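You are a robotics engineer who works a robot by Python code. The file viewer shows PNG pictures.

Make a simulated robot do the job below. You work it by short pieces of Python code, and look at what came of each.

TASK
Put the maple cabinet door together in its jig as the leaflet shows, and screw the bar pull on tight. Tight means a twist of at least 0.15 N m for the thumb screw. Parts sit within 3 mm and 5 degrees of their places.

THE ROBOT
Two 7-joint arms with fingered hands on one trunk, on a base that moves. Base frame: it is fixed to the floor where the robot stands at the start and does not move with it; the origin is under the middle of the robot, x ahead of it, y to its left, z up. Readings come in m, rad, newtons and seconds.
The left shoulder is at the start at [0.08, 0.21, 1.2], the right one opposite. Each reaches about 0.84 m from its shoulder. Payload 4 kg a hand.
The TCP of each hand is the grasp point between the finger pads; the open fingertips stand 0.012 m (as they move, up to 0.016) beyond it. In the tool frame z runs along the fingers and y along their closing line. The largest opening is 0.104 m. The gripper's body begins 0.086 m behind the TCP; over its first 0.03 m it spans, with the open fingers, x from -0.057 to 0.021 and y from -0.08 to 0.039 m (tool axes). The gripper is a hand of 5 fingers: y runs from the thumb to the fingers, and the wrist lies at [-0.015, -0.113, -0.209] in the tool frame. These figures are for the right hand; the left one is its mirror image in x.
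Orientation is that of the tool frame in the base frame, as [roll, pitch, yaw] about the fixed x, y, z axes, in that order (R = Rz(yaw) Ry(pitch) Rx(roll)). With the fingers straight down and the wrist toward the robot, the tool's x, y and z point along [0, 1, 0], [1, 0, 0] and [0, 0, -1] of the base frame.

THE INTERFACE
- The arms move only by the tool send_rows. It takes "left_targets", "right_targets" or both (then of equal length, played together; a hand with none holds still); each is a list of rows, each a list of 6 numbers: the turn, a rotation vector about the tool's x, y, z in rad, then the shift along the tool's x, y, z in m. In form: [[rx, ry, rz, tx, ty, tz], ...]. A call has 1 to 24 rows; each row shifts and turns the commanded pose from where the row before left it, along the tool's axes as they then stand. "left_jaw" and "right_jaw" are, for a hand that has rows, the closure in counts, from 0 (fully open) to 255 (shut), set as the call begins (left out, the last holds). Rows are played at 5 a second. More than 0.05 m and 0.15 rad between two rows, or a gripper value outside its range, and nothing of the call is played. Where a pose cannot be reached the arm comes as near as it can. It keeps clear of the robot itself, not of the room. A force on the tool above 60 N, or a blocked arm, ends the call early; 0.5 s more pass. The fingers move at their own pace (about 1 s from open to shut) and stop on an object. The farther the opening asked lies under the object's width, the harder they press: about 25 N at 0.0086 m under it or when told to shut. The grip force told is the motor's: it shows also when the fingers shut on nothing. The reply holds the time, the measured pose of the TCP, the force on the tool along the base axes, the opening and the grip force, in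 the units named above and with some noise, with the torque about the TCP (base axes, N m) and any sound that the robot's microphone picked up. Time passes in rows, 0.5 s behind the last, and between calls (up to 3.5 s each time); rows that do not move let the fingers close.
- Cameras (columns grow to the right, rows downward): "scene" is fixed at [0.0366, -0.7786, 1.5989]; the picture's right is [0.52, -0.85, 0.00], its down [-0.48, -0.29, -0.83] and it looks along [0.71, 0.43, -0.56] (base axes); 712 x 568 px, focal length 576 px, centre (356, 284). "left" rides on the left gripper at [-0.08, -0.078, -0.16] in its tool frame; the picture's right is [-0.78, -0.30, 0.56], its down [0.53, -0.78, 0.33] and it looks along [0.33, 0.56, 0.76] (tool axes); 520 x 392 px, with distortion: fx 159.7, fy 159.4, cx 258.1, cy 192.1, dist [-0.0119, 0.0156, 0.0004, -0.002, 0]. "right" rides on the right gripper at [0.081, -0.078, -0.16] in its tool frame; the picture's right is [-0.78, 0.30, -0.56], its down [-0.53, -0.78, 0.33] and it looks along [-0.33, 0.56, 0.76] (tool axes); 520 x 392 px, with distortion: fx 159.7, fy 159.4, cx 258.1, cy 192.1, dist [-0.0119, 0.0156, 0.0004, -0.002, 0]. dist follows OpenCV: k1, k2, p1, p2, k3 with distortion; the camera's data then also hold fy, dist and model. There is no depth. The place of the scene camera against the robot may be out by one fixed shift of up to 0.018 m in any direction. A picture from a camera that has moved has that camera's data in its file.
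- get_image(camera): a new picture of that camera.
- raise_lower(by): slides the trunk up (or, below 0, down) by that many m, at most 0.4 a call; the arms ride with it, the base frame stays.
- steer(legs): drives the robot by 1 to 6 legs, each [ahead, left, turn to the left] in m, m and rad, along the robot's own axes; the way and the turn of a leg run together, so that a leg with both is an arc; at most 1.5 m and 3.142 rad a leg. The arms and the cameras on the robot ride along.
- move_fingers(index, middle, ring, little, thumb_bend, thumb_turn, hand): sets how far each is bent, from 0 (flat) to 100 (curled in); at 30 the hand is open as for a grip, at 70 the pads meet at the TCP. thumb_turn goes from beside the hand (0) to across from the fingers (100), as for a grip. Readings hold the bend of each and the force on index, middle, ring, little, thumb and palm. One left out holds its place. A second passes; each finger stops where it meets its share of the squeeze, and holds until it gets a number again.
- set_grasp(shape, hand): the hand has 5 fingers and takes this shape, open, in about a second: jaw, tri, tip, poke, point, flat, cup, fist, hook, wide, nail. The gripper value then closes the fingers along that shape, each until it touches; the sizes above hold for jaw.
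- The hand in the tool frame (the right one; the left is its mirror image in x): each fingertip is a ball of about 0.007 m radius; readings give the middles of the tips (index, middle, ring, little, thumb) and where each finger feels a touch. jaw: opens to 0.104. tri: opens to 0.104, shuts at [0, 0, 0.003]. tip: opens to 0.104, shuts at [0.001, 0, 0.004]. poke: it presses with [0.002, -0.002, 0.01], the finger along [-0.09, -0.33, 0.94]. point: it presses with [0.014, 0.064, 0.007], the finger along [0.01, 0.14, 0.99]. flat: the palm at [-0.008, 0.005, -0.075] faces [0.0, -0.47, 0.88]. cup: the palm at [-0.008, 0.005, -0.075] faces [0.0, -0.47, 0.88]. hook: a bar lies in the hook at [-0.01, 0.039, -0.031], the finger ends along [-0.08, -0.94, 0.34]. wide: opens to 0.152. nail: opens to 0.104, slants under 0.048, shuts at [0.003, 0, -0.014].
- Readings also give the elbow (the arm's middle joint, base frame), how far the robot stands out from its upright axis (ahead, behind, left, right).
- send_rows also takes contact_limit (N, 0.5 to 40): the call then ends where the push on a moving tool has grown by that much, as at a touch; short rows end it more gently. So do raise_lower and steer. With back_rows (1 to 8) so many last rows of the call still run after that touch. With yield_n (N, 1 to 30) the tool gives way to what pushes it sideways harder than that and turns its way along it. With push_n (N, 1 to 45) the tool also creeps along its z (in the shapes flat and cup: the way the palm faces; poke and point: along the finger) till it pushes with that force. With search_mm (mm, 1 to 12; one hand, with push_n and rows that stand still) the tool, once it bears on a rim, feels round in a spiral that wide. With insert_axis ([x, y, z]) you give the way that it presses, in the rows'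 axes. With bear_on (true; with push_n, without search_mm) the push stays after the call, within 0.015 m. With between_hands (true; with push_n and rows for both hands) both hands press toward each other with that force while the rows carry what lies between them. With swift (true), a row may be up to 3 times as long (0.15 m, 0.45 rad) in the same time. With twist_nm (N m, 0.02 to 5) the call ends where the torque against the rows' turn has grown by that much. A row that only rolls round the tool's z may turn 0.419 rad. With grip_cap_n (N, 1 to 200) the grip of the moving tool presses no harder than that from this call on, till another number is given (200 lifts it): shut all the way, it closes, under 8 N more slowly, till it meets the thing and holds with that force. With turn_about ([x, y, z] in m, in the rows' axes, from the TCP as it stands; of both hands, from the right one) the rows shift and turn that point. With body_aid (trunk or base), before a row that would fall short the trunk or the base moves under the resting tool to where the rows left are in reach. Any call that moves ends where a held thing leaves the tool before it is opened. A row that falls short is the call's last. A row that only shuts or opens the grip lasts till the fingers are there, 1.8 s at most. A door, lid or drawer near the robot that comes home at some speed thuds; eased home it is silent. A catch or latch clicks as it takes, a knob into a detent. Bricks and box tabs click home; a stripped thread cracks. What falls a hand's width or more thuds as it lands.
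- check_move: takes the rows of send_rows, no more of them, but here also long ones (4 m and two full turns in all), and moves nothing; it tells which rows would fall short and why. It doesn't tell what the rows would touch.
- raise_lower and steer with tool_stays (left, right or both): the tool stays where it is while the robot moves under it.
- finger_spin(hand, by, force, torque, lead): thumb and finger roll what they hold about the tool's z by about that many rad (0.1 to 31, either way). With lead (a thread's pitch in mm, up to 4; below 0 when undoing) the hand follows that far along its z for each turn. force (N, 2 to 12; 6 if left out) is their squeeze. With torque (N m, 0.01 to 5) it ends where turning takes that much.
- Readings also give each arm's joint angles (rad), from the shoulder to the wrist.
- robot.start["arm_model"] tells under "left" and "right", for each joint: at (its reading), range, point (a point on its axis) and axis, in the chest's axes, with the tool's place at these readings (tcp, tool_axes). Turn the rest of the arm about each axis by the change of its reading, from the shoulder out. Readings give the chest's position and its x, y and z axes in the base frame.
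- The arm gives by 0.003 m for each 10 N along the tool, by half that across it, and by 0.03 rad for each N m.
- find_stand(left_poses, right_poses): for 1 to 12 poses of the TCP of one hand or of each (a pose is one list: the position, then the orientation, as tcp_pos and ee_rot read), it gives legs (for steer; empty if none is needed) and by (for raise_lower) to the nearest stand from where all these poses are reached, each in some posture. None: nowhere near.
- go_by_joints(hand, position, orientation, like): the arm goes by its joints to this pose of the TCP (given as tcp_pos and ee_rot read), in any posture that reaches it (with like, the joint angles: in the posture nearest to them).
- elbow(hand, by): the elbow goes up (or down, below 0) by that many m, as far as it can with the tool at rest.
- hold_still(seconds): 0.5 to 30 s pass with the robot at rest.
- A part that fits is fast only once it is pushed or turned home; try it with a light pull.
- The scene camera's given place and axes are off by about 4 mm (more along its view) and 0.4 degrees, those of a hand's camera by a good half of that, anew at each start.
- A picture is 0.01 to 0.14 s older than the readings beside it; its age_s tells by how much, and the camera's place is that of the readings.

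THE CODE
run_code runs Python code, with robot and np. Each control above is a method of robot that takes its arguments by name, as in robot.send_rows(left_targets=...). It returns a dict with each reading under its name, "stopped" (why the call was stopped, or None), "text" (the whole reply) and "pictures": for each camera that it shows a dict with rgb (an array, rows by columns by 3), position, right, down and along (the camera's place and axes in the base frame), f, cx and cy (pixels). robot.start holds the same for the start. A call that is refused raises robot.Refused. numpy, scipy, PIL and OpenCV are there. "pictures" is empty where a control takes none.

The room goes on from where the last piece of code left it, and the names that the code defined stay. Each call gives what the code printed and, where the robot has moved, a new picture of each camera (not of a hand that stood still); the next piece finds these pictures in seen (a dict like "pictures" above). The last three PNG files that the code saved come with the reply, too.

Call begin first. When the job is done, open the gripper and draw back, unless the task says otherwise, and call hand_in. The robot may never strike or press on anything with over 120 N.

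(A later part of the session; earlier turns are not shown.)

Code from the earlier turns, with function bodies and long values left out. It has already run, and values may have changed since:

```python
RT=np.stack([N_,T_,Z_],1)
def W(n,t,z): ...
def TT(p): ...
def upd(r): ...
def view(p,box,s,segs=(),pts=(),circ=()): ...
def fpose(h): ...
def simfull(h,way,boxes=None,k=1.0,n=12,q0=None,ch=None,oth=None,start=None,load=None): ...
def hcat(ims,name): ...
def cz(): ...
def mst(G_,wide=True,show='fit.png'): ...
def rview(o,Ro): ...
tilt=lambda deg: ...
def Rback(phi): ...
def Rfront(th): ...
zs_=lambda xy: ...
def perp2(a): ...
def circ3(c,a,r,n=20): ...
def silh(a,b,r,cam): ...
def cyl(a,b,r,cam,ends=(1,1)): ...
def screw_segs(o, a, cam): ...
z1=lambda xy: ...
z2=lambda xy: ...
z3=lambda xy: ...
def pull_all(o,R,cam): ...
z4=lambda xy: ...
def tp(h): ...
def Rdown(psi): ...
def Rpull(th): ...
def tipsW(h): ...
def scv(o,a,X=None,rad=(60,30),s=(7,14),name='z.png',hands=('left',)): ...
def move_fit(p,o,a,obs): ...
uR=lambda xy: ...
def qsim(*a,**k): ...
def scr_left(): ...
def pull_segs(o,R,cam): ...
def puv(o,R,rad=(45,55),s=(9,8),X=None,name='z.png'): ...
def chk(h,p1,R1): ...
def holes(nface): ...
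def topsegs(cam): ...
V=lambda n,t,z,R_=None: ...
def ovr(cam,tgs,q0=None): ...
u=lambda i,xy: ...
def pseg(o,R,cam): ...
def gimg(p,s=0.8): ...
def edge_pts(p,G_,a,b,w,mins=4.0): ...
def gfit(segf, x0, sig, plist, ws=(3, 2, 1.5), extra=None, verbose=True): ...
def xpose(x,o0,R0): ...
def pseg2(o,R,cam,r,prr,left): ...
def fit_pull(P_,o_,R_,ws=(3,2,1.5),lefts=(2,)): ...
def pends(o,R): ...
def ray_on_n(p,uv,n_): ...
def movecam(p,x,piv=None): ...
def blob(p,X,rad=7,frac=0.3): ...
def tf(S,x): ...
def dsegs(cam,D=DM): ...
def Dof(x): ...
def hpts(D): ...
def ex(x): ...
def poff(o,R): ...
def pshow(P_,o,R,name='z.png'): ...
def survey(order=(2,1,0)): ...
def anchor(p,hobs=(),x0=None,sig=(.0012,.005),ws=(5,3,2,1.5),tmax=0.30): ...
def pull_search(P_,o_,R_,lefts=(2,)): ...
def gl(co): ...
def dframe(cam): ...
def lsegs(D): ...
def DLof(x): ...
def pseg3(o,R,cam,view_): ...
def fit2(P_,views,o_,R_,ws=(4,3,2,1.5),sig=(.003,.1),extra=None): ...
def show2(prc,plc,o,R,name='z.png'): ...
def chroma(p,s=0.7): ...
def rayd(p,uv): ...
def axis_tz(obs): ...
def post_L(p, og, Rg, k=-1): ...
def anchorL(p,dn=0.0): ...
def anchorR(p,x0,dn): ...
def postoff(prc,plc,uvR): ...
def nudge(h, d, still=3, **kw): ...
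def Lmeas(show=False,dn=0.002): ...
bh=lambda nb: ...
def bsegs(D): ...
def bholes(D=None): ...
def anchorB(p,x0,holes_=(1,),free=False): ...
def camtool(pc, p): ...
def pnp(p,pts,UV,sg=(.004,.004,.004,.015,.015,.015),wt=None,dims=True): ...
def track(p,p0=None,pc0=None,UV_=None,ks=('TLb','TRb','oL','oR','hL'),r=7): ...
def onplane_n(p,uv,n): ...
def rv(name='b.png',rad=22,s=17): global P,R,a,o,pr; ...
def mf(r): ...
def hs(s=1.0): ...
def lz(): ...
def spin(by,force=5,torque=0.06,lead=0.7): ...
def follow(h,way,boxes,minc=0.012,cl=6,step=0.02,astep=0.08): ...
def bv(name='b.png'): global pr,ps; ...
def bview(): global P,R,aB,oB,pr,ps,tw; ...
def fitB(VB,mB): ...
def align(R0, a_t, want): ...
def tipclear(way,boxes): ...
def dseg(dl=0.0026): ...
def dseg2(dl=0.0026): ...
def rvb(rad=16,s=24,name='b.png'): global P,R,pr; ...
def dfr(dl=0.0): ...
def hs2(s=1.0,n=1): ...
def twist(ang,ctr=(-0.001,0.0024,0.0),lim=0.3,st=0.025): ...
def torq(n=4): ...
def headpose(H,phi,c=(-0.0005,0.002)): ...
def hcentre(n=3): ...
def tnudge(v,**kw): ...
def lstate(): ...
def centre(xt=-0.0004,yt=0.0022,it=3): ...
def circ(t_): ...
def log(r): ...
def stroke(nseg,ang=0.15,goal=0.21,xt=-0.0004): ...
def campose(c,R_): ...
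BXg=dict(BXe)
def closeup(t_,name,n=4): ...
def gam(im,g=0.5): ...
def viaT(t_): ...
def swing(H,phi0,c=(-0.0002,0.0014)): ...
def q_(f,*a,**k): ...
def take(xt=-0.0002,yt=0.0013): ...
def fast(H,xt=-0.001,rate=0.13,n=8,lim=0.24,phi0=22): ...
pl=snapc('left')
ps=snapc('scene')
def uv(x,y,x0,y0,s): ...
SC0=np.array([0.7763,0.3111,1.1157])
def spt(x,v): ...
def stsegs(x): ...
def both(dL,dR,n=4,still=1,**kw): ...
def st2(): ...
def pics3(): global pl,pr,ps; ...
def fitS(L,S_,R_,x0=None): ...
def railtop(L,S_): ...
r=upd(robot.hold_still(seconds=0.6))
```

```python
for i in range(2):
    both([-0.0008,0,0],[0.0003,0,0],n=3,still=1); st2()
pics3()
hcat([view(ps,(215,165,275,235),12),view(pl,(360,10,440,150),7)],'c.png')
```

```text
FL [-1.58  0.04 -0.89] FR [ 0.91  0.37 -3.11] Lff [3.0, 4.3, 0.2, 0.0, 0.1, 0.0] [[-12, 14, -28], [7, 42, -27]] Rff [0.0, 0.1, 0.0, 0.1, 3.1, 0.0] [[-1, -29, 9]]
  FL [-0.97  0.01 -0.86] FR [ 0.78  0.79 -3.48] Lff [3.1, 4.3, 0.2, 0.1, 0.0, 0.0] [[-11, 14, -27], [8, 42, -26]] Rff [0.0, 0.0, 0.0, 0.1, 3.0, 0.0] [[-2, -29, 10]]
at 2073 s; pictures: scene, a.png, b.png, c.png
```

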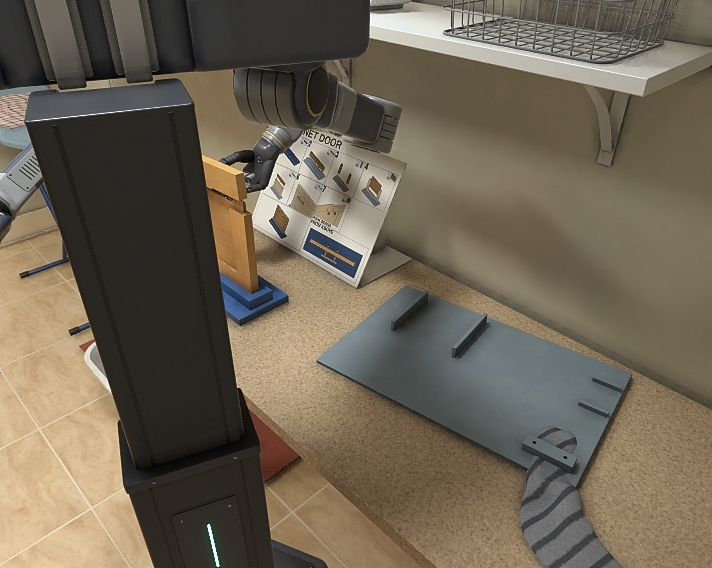

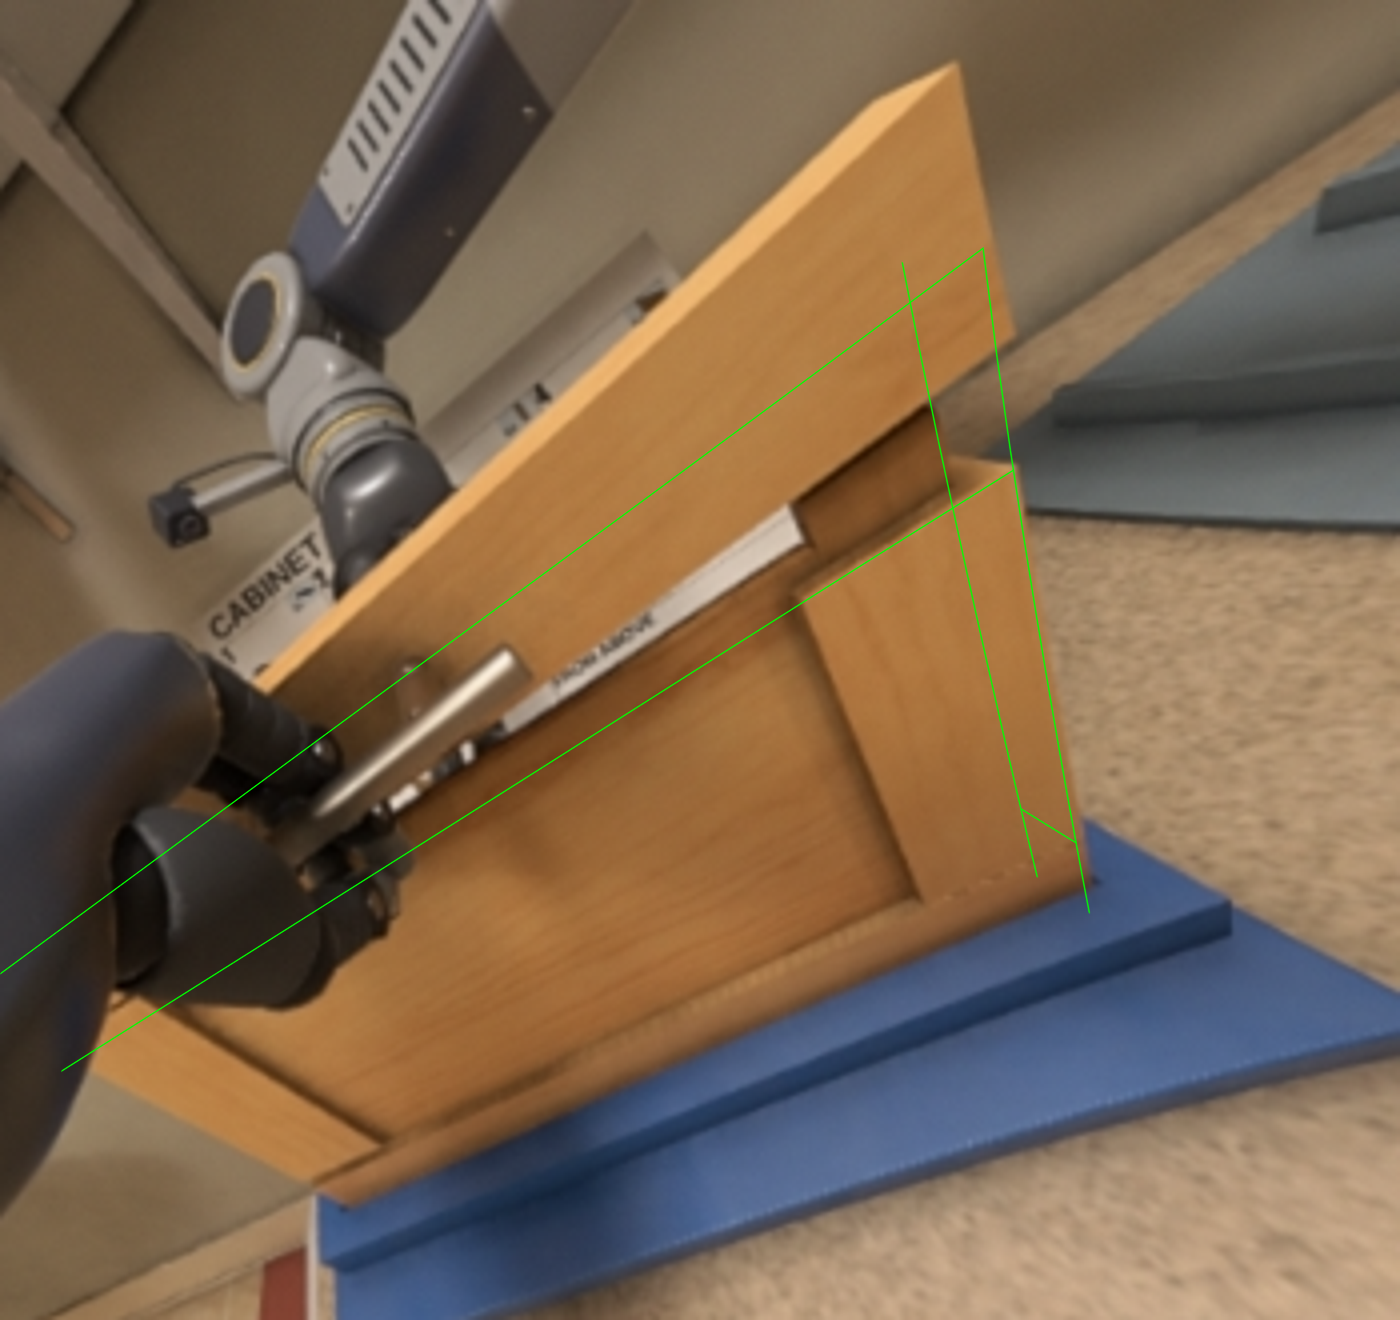

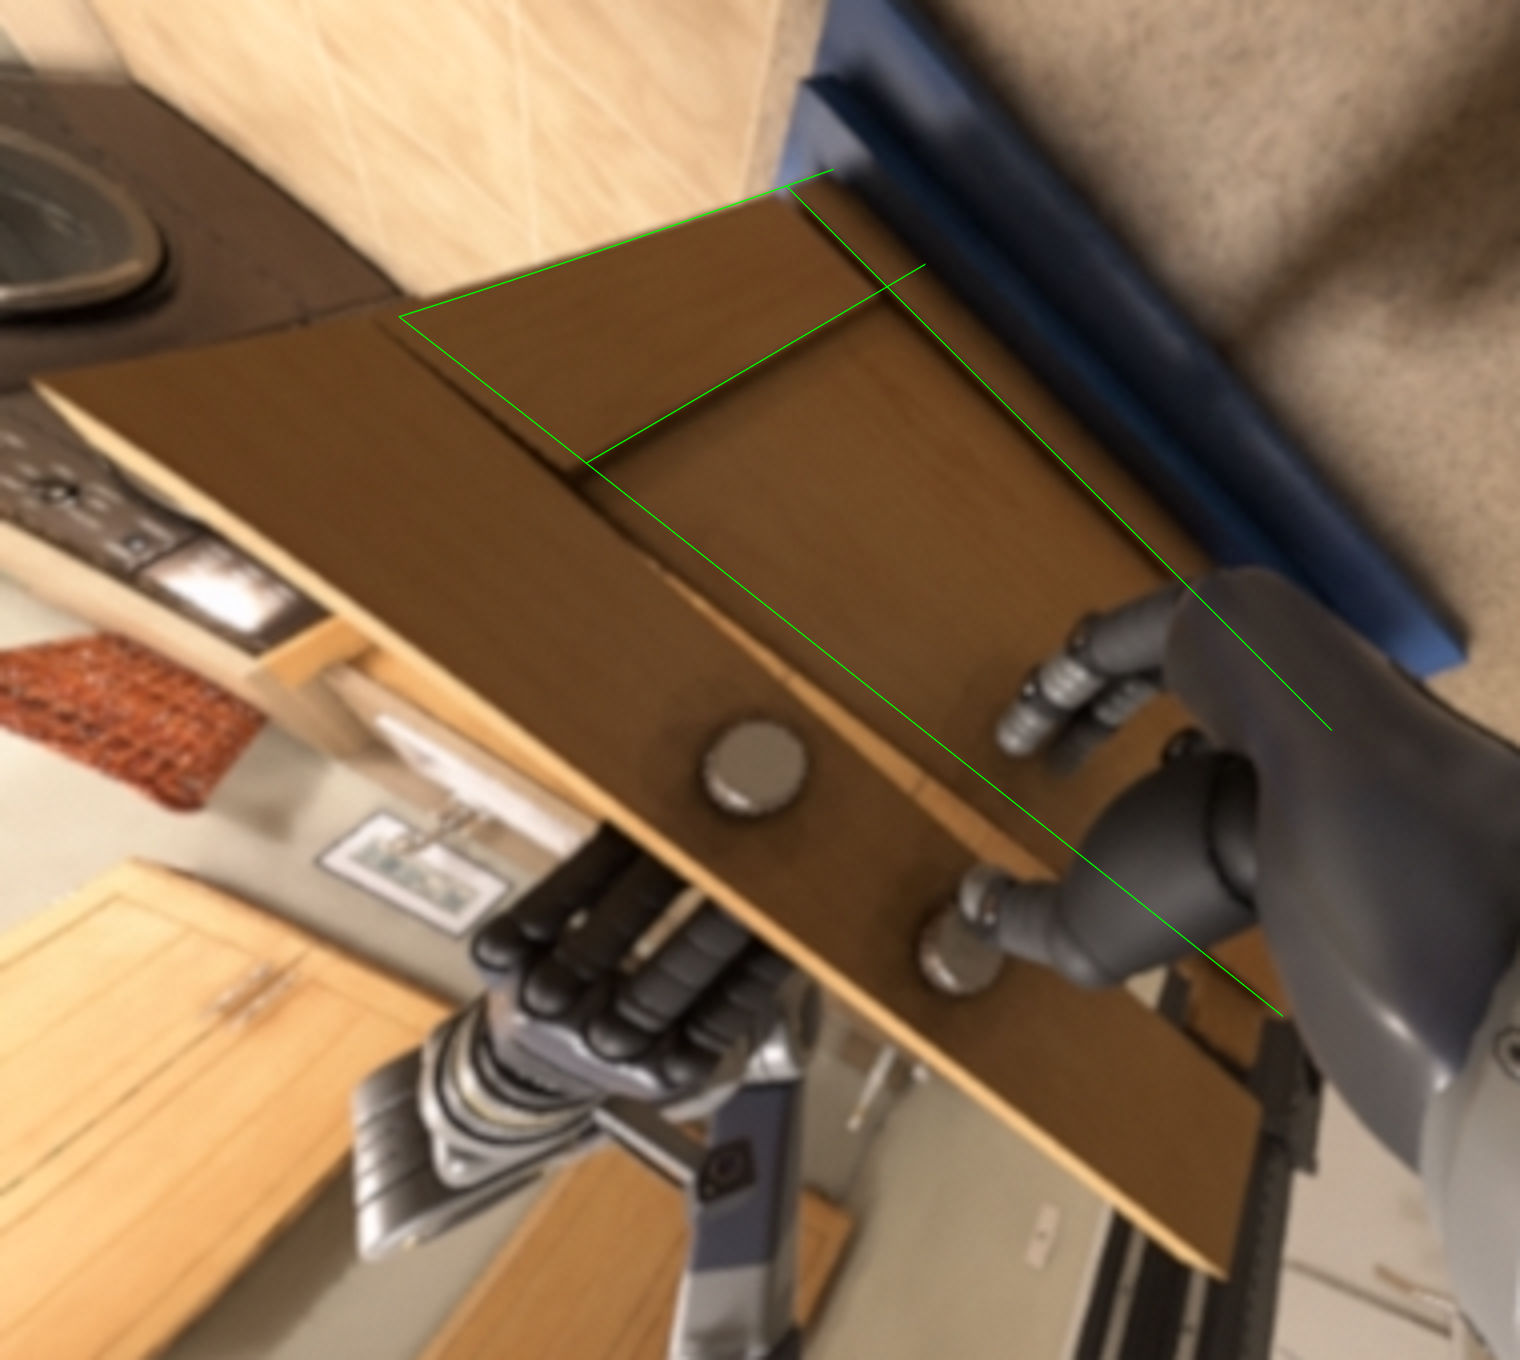

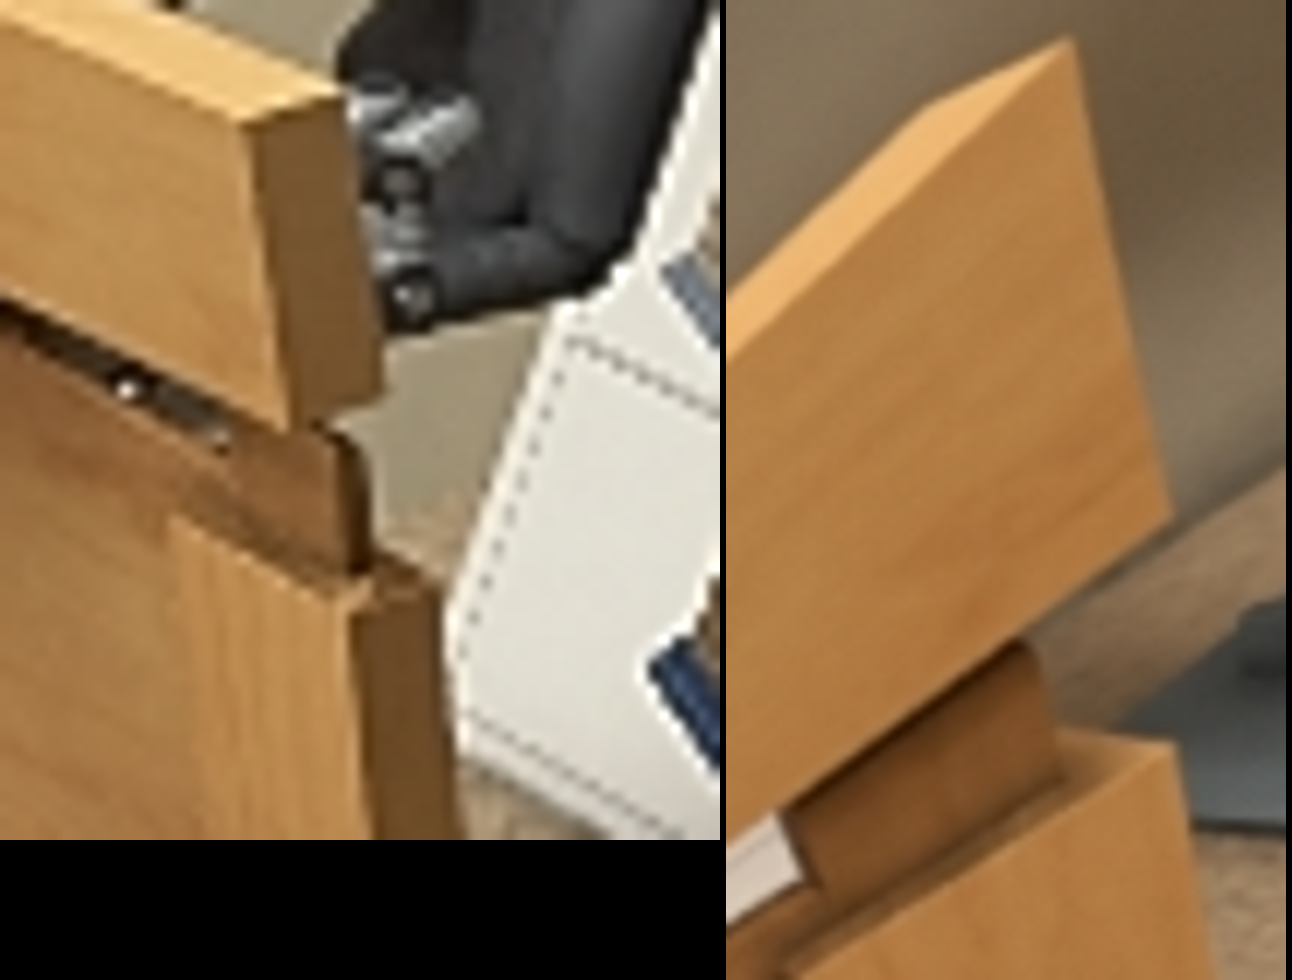

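```python
for i in range(4):
    both([0.0001,0,-0.0010],[-0.0003,0,-0.0012],n=3,still=1); st2()
pics3()
hcat([view(ps,(215,165,275,235),12),view(pl,(360,10,440,150),7)],'c.png')
```

```text
FL [-1.06 -0.22 -1.37] FR [ 0.51  0.52 -1.71] Lff [1.9, 2.9, 0.0, 0.1, 0.1, 0.0] [[-11, 12, -25], [7, 42, -26]] Rff [0.1, 0.1, 0.1, 0.0, 0.9, 0.0] [[2, -32, 13]]
  FL [-1.92  1.01  0.26] FR [ 2.   -0.28  0.32] Lff [2.0, 3.8, 0.0, 0.0, 0.0, 0.0] [[-11, 12, -24], [7, 42, -26]] Rff [0.0, 0.1, 0.0, 0.0, 1.6, 0.0] [[1, -27, 12]]
  FL [-2.68  0.44  0.49] FR [ 2.54  0.26 -1.32] Lff [1.9, 4.4, 0.1, 0.1, 0.0, 0.0] [[-12, 12, -23], [6, 42, -26]] Rff [0.0, 0.0, 0.1, 0.0, 2.4, 0.0] [[2, -28, 12]]
  FL [-4.48  0.65  1.05] FR [ 4.58  1.09 -1.33] Lff [1.3, 5.9, 0.0, 0.0, 0.0, 0.0] [[-11, 12, -25], [7, 42, -26]] Rff [0.0, 0.0, 0.1, 0.0, 4.2, 0.1] [[2, -29, 12]]
at 2080 s; pictures: scene, right, a.png, b.png, c.png
```

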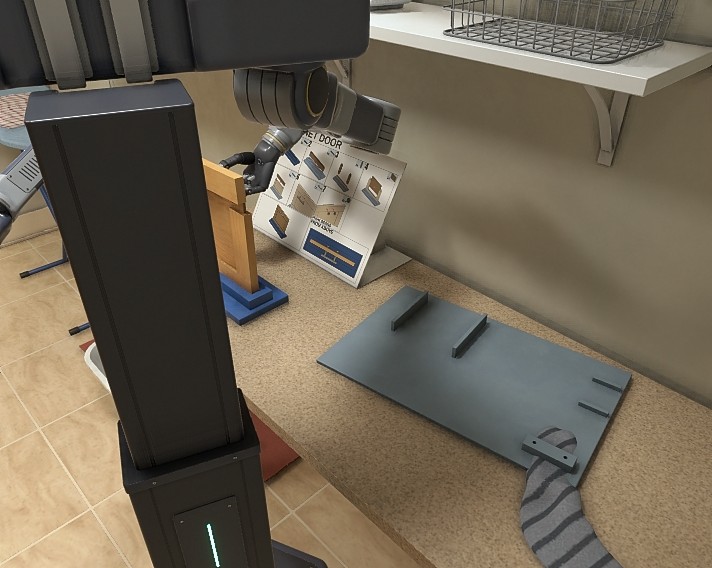

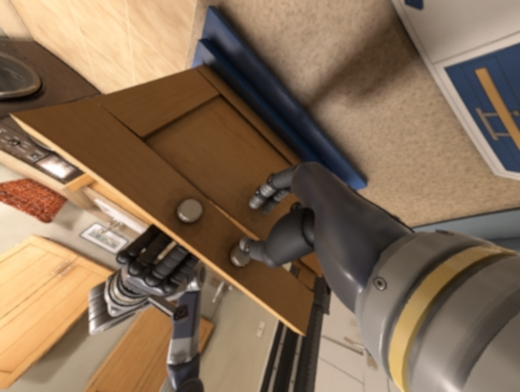

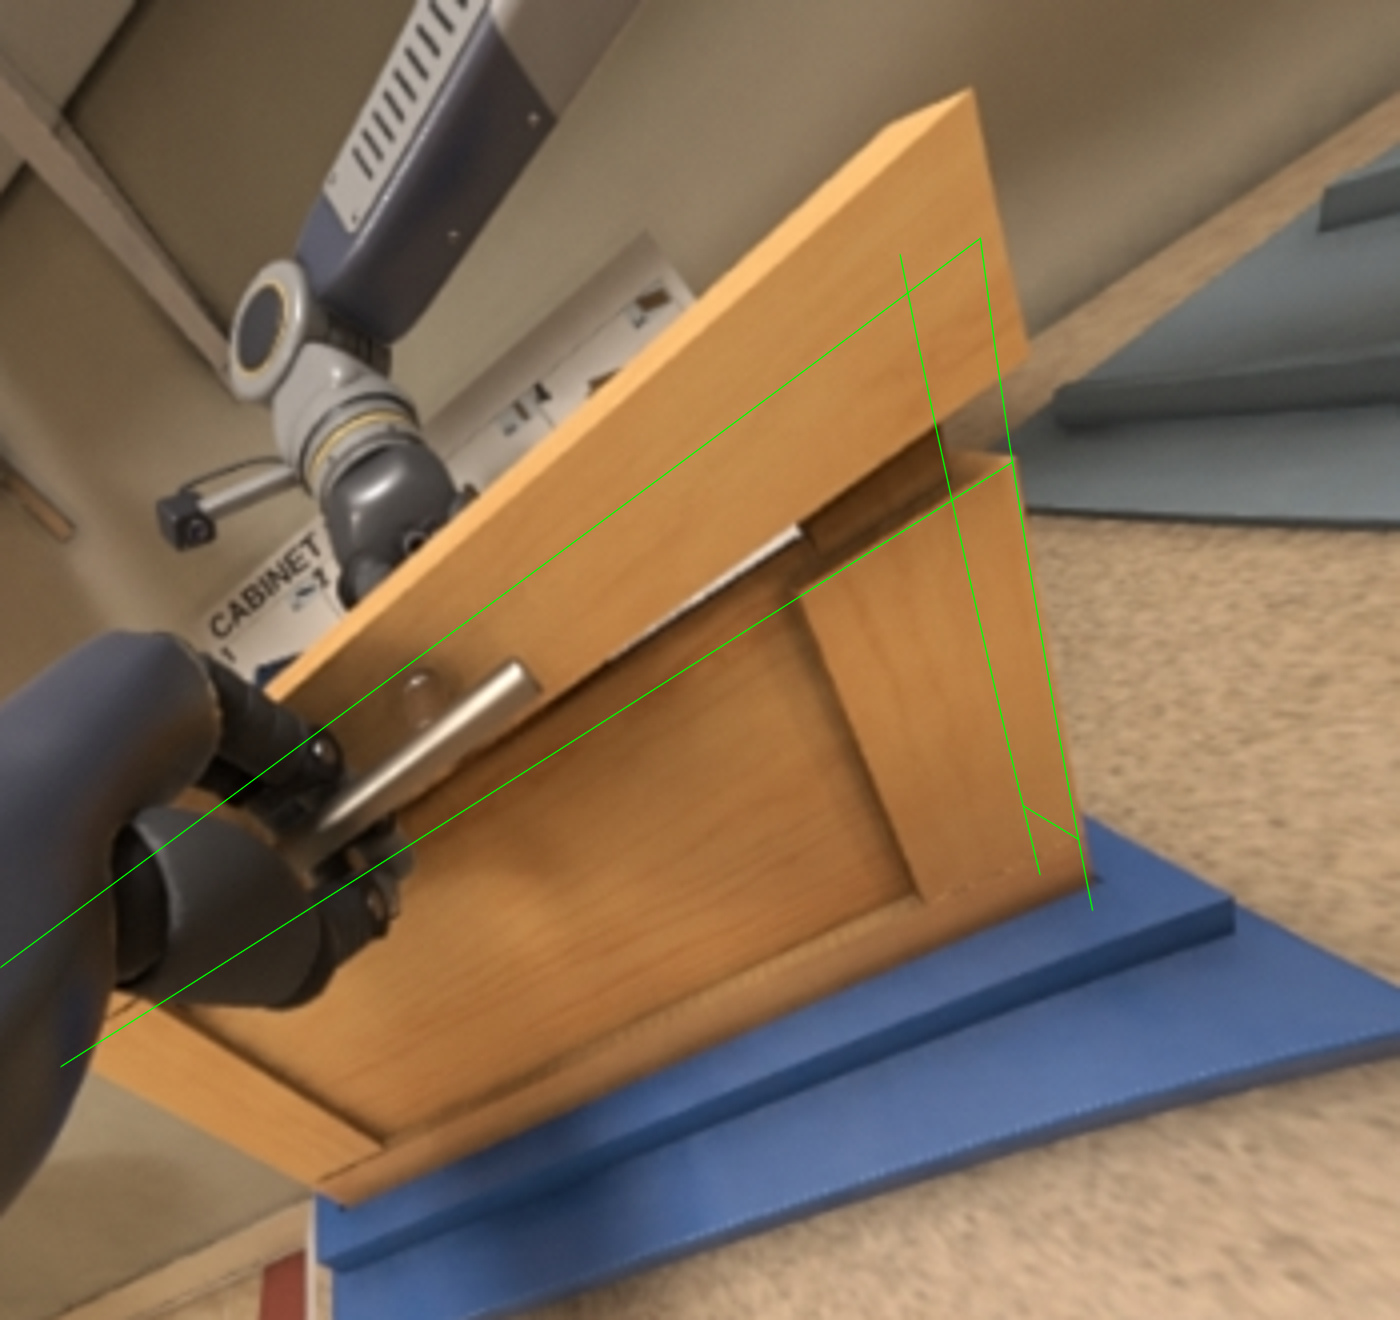

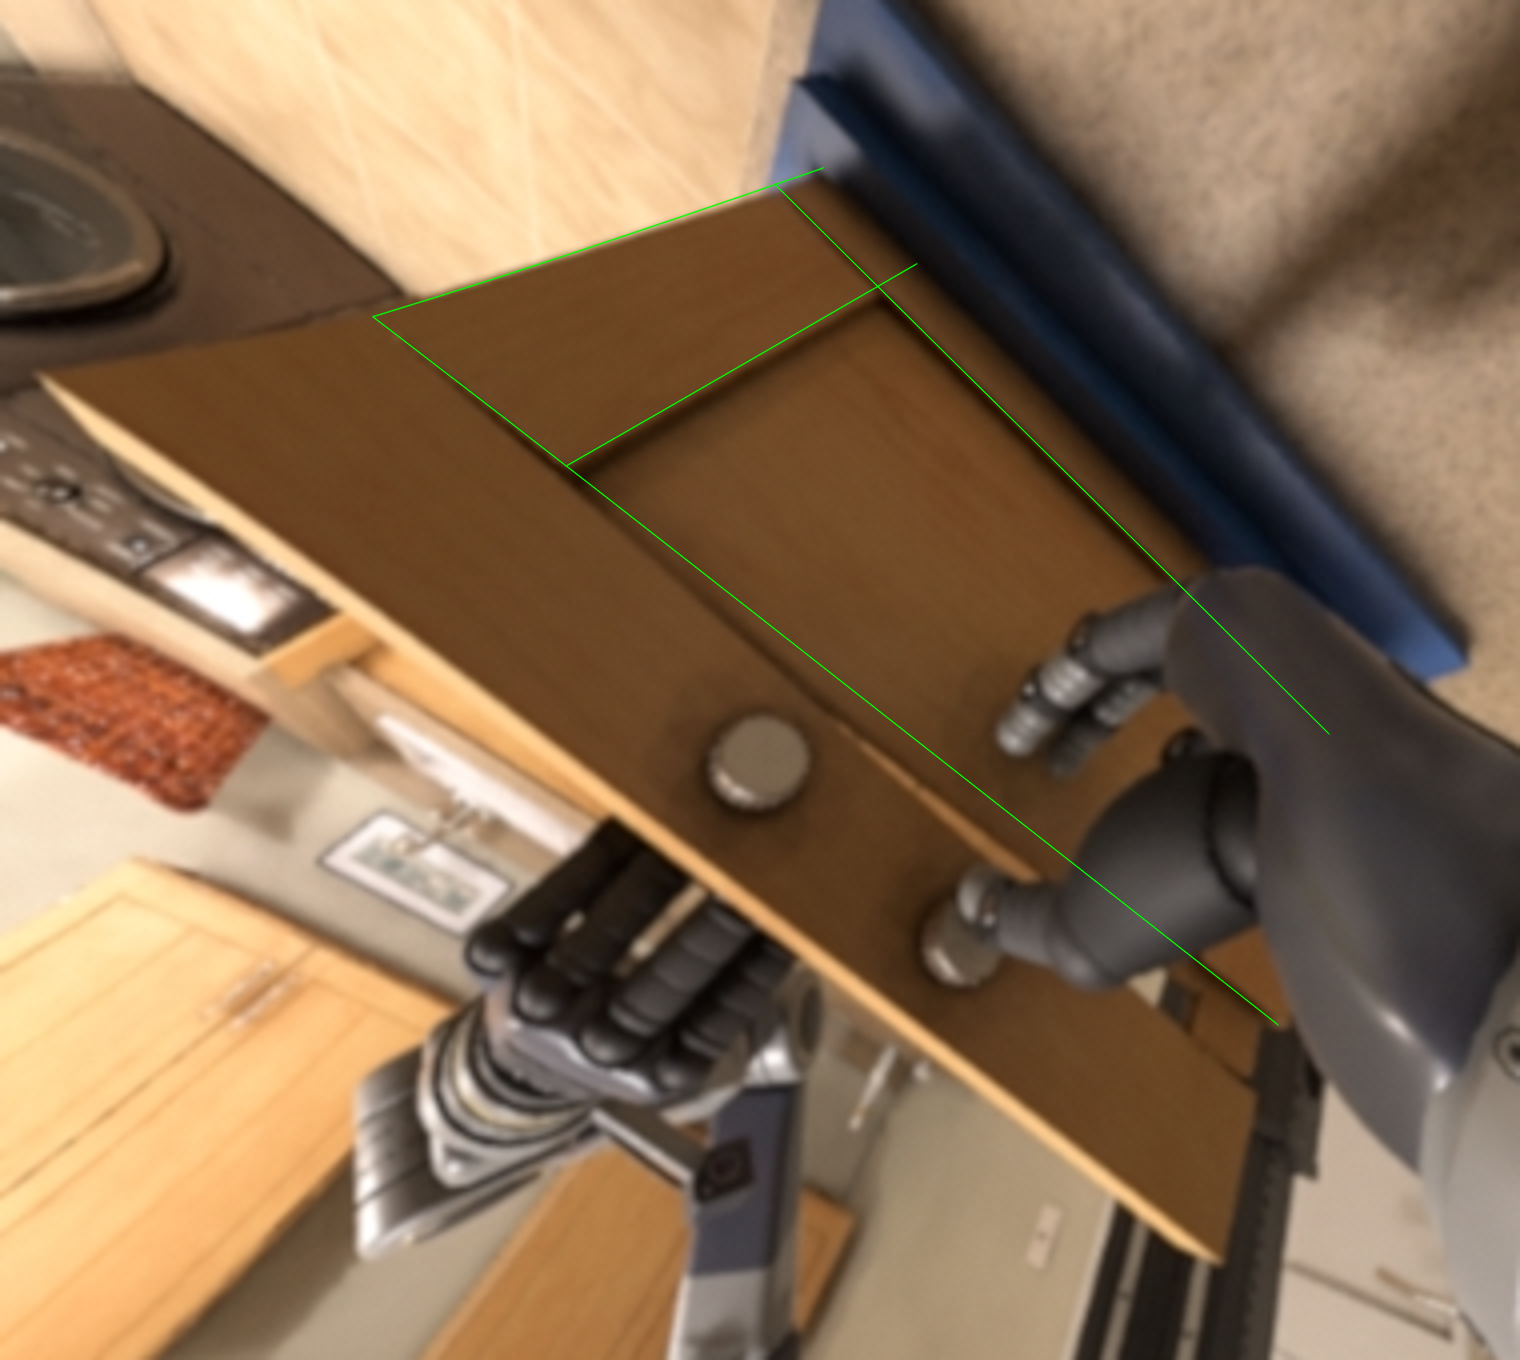

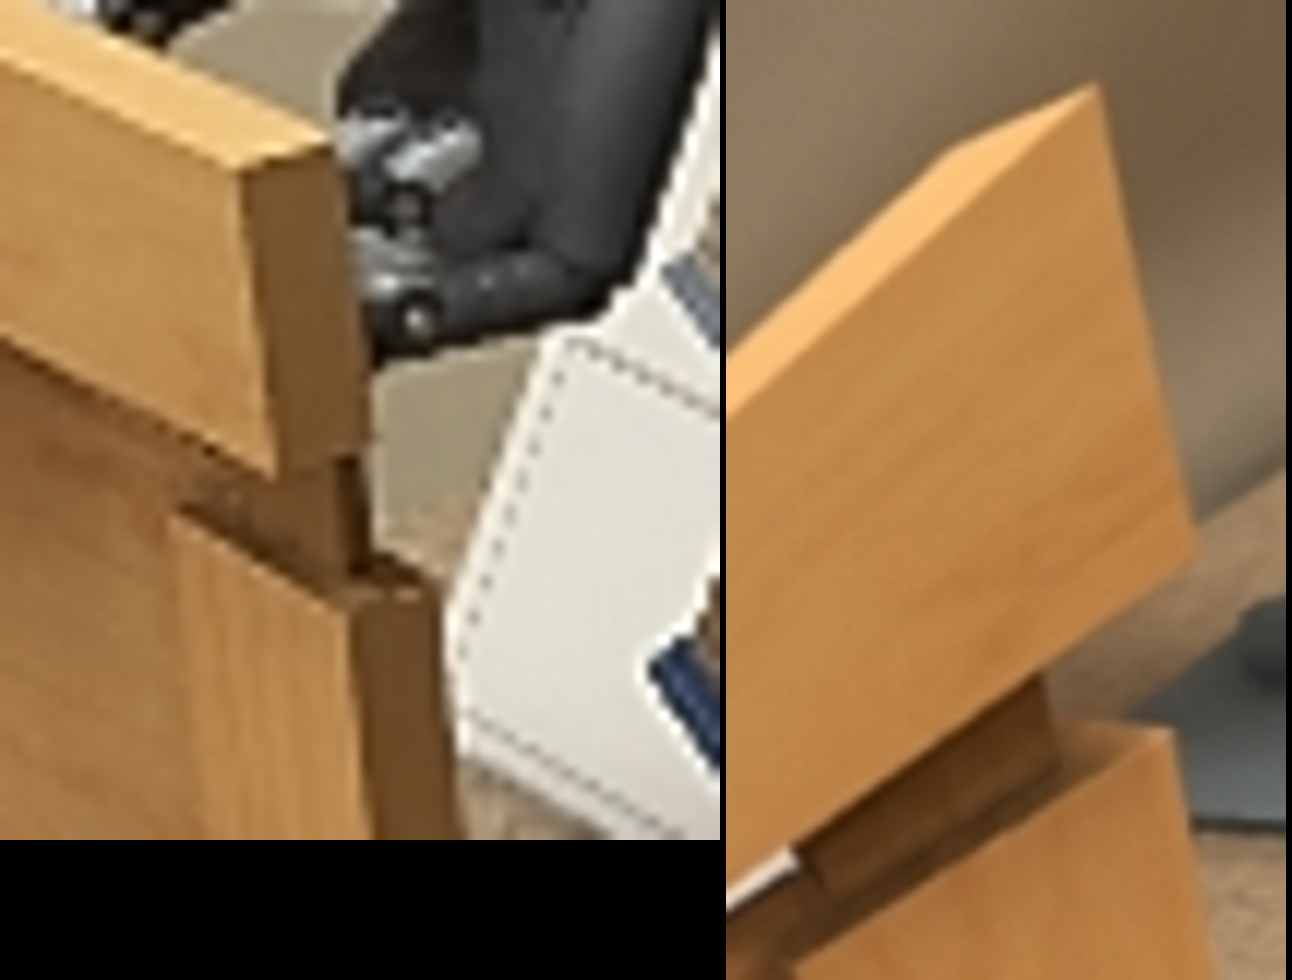

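```python
for d in (0.001,0.001,0.0015,0.003,0.006):
    both([0,0,0],[d,0,0],n=3,still=1); st2()
pics3()
hcat([view(ps,(215,165,275,235),12),view(pl,(360,10,440,150),7)],'c.png')
```

```text
FL [-2.76  0.29  1.25] FR [ 2.41  1.4  -0.71] Lff [1.4, 5.4, 0.0, 0.0, 0.0, 0.0] [[-11, 13, -24], [7, 42, -26]] Rff [0.0, 0.1, 0.1, 0.1, 3.6, 0.0] [[2, -29, 12]]
  FL [-2.02  0.31  1.3 ] FR [ 1.72  1.59 -0.53] Lff [2.1, 3.6, 0.0, 0.0, 0.0, 0.1] [[-11, 13, -25], [7, 42, -26]] Rff [0.0, 0.1, 0.0, 0.0, 1.2, 0.0] [[3, -29, 12]]
  FL [-1.11  0.91  0.8 ] FR [0.61 0.08 0.  ] Lff [2.4, 3.3, 0.1, 0.0, 0.1, 0.0] [[-11, 13, -24], [8, 43, -26]] Rff [0.0, 0.0, 0.0, 0.0, 0.5, 0.0] [[4, -30, 12]]
  FL [-0.36  1.19  0.92] FR [-0.04  0.11  0.26] Lff [2.6, 3.0, 0.0, 0.0, 0.1, 0.0] [[-11, 12, -24], [8, 44, -26]] Rff [0.0, 0.0, 0.0, 0.0, 0.1, 0.1] []
  FL [-0.12  1.2   0.62] FR [-0.05 -0.06 -0.48] Lff [2.6, 3.1, 0.1, 0.0, 0.1, 0.0] [[-11, 12, -23], [8, 42, -26]] Rff [0.1, 0.0, 0.0, 0.0, 0.0, 0.1] []
at 2088 s; pictures: scene, right, a.png, b.png, c.png
```

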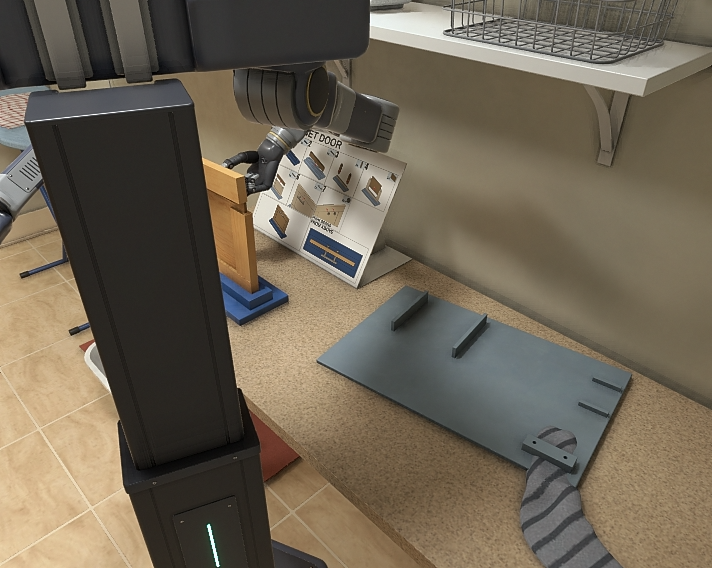

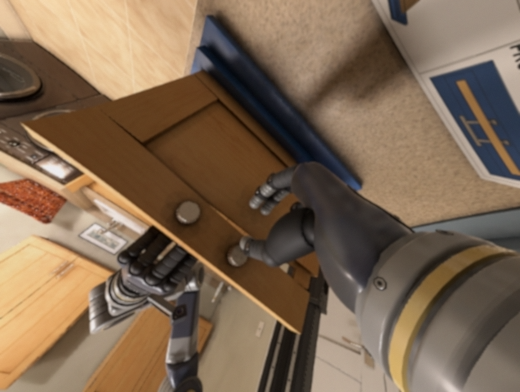

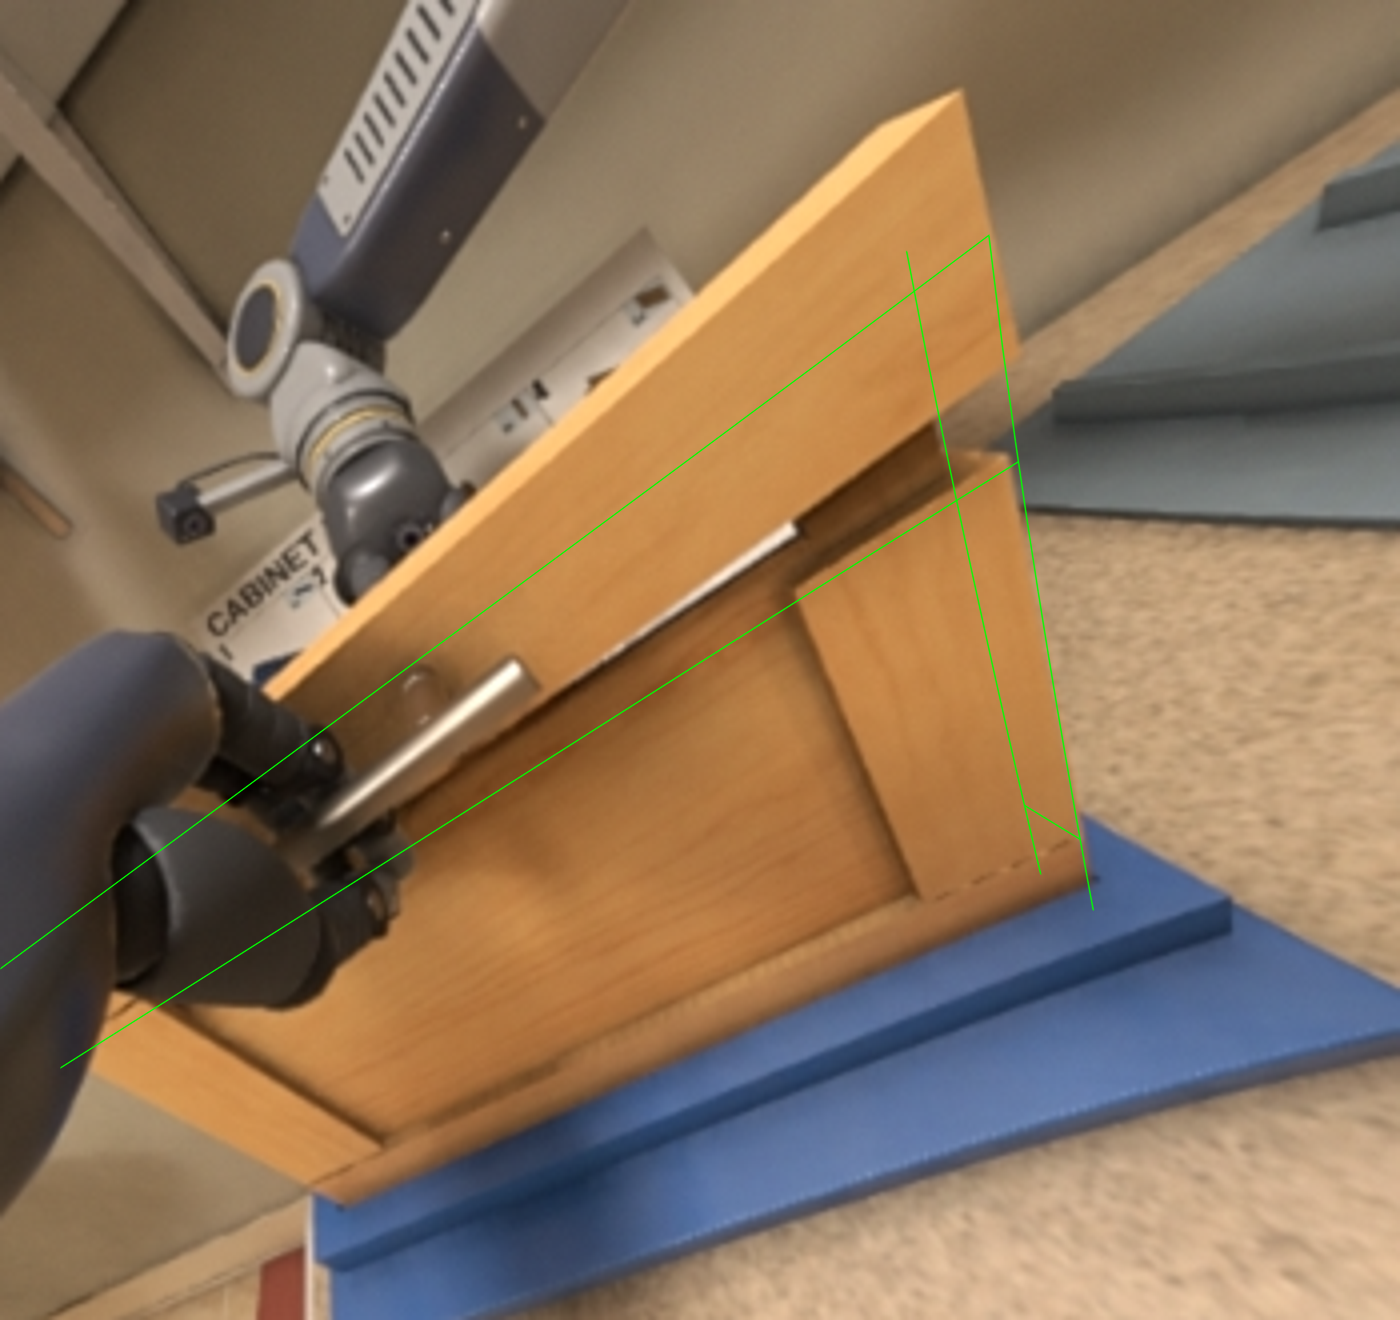

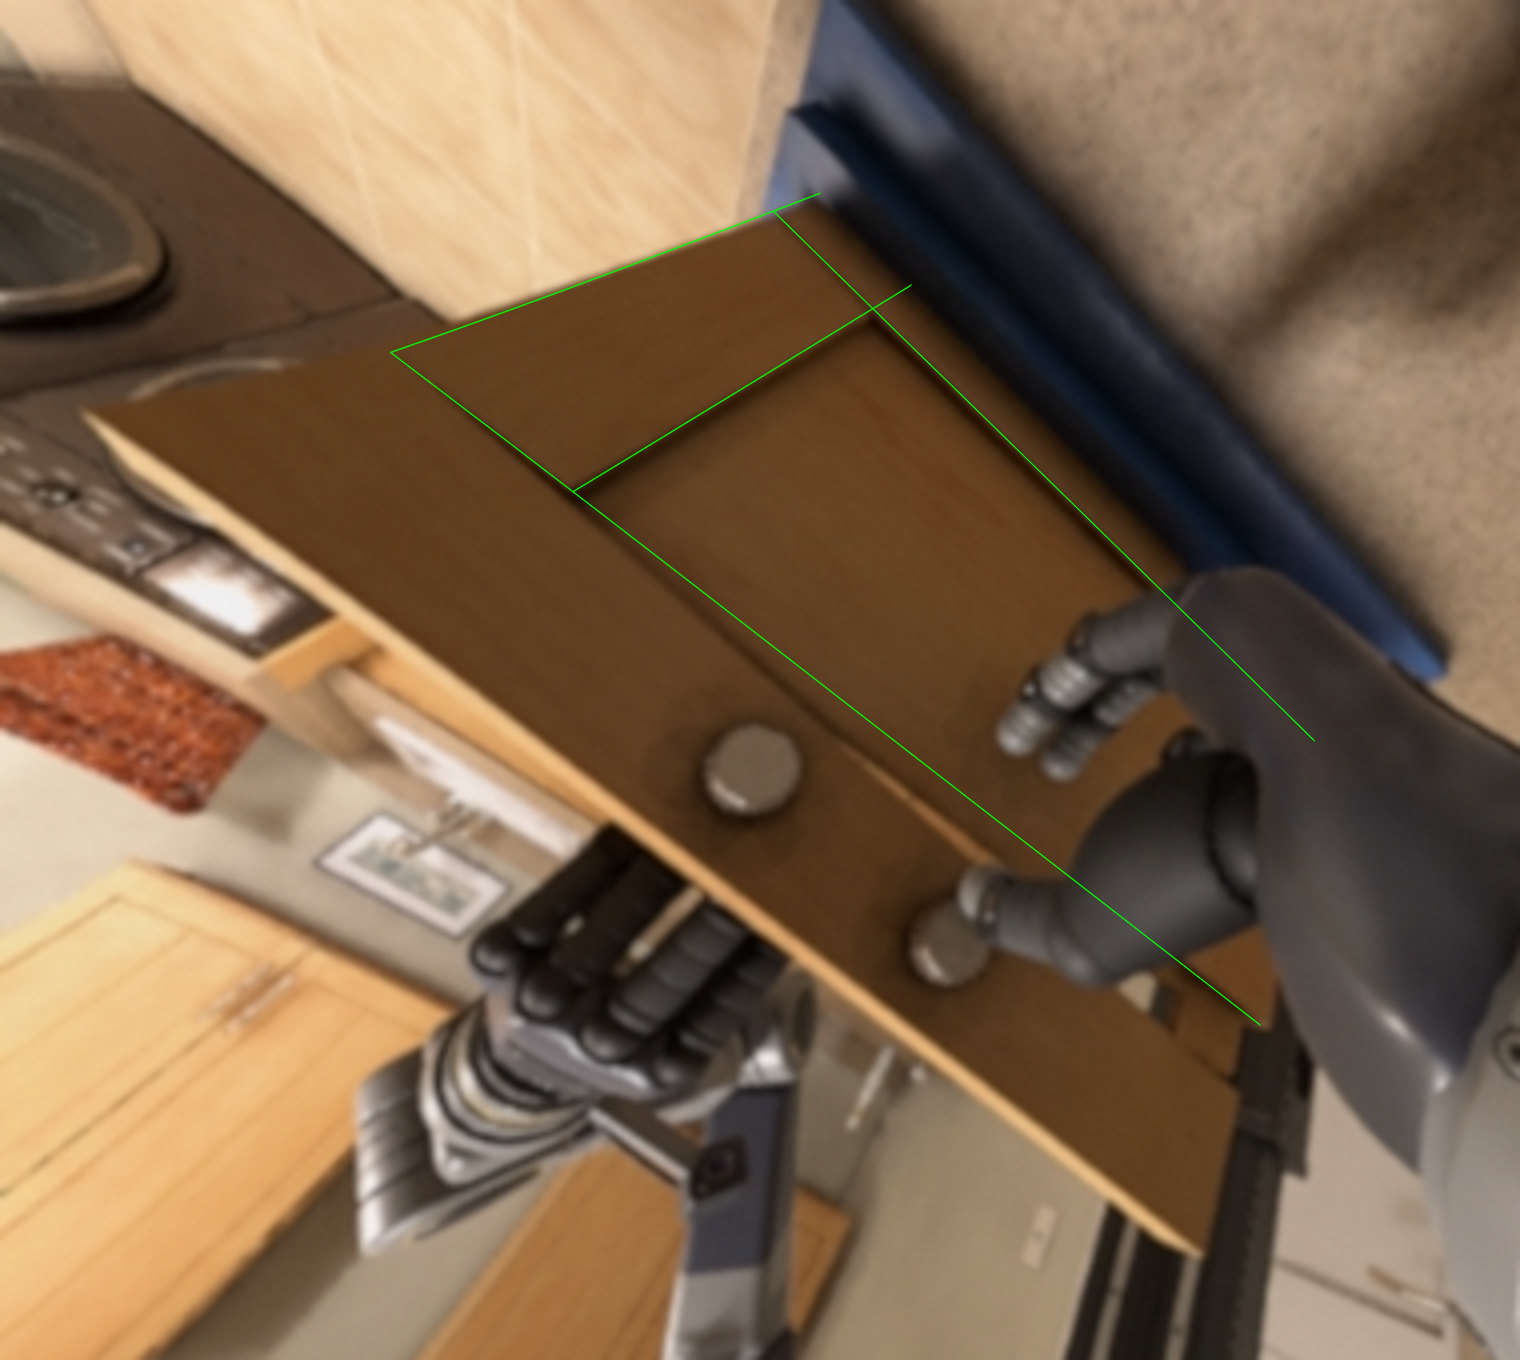

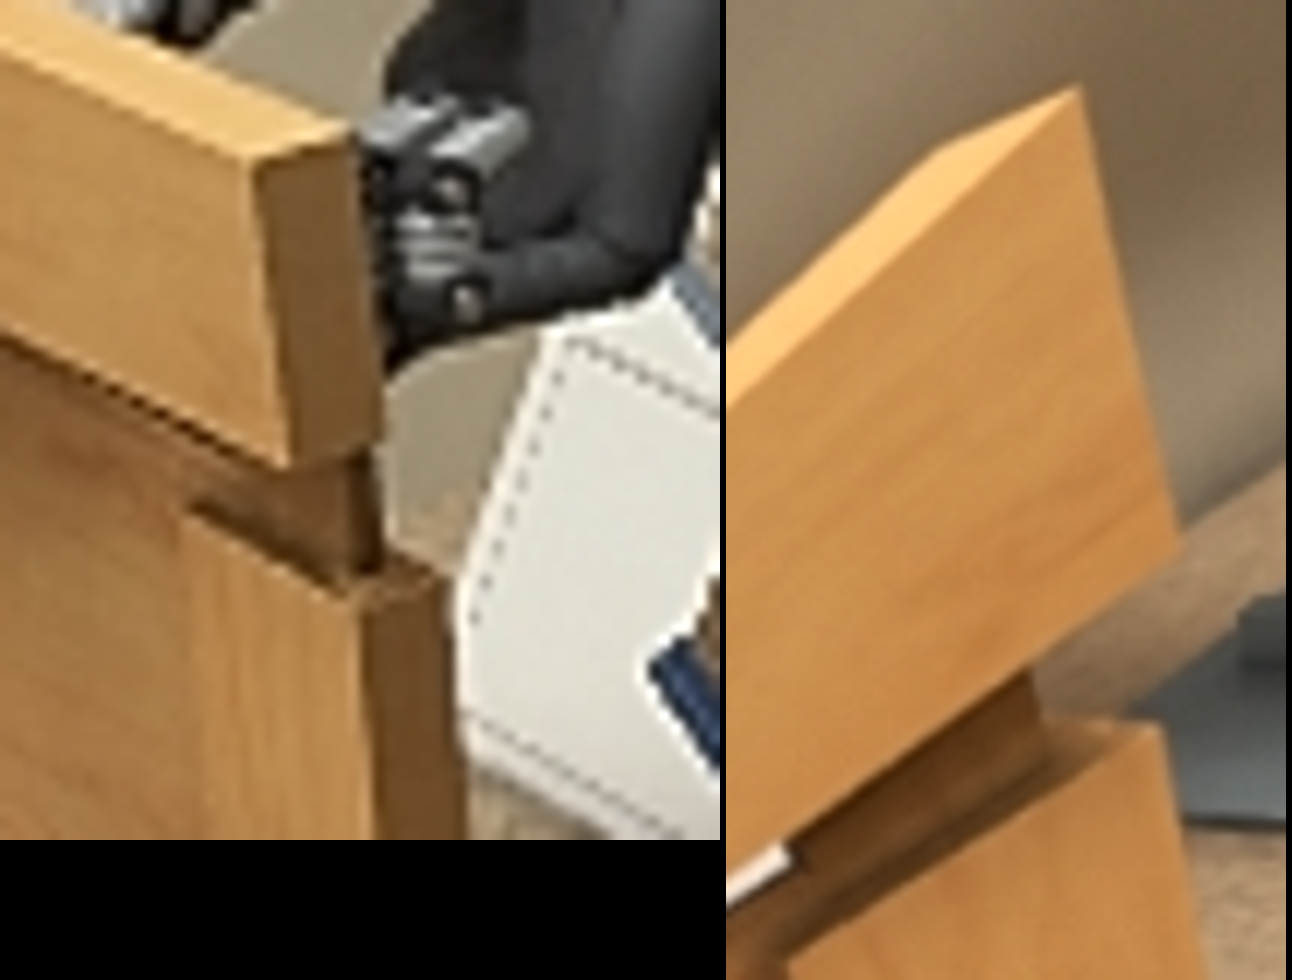

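```python
Rr=Rback(82)
way=[(W(0.84,0.283,1.097),Rr),(W(0.84,0.22,1.085),Rr),(W(0.835,0.158,1.068),Rr)]
o=simfull('right',way,boxes=BXg)
print(o[0] if not isinstance(o[0],np.ndarray) else np.round(o[0],2))
```

```text
sim [ 0.74  1.15 -1.45  0.66  2.08 -1.67  0.99] clear (0.021, 'headA') other 0.033 err 0.0001 jm 0.34
  sim [ 0.99  1.08 -1.52  0.93  2.02 -1.65  1.02] clear (0.03, 'headA') other 0.046 err 0.0001 jm 0.34
  sim [ 1.22  1.02 -1.61  1.12  1.96 -1.64  1.01] clear (0.027, 'leaf13') other 0.094 err 0.0001 jm 0.36
[ 1.22  1.02 -1.61  1.12  1.96 -1.64  1.01]
at 2088 s; pictures: none, as the robot has not moved
```

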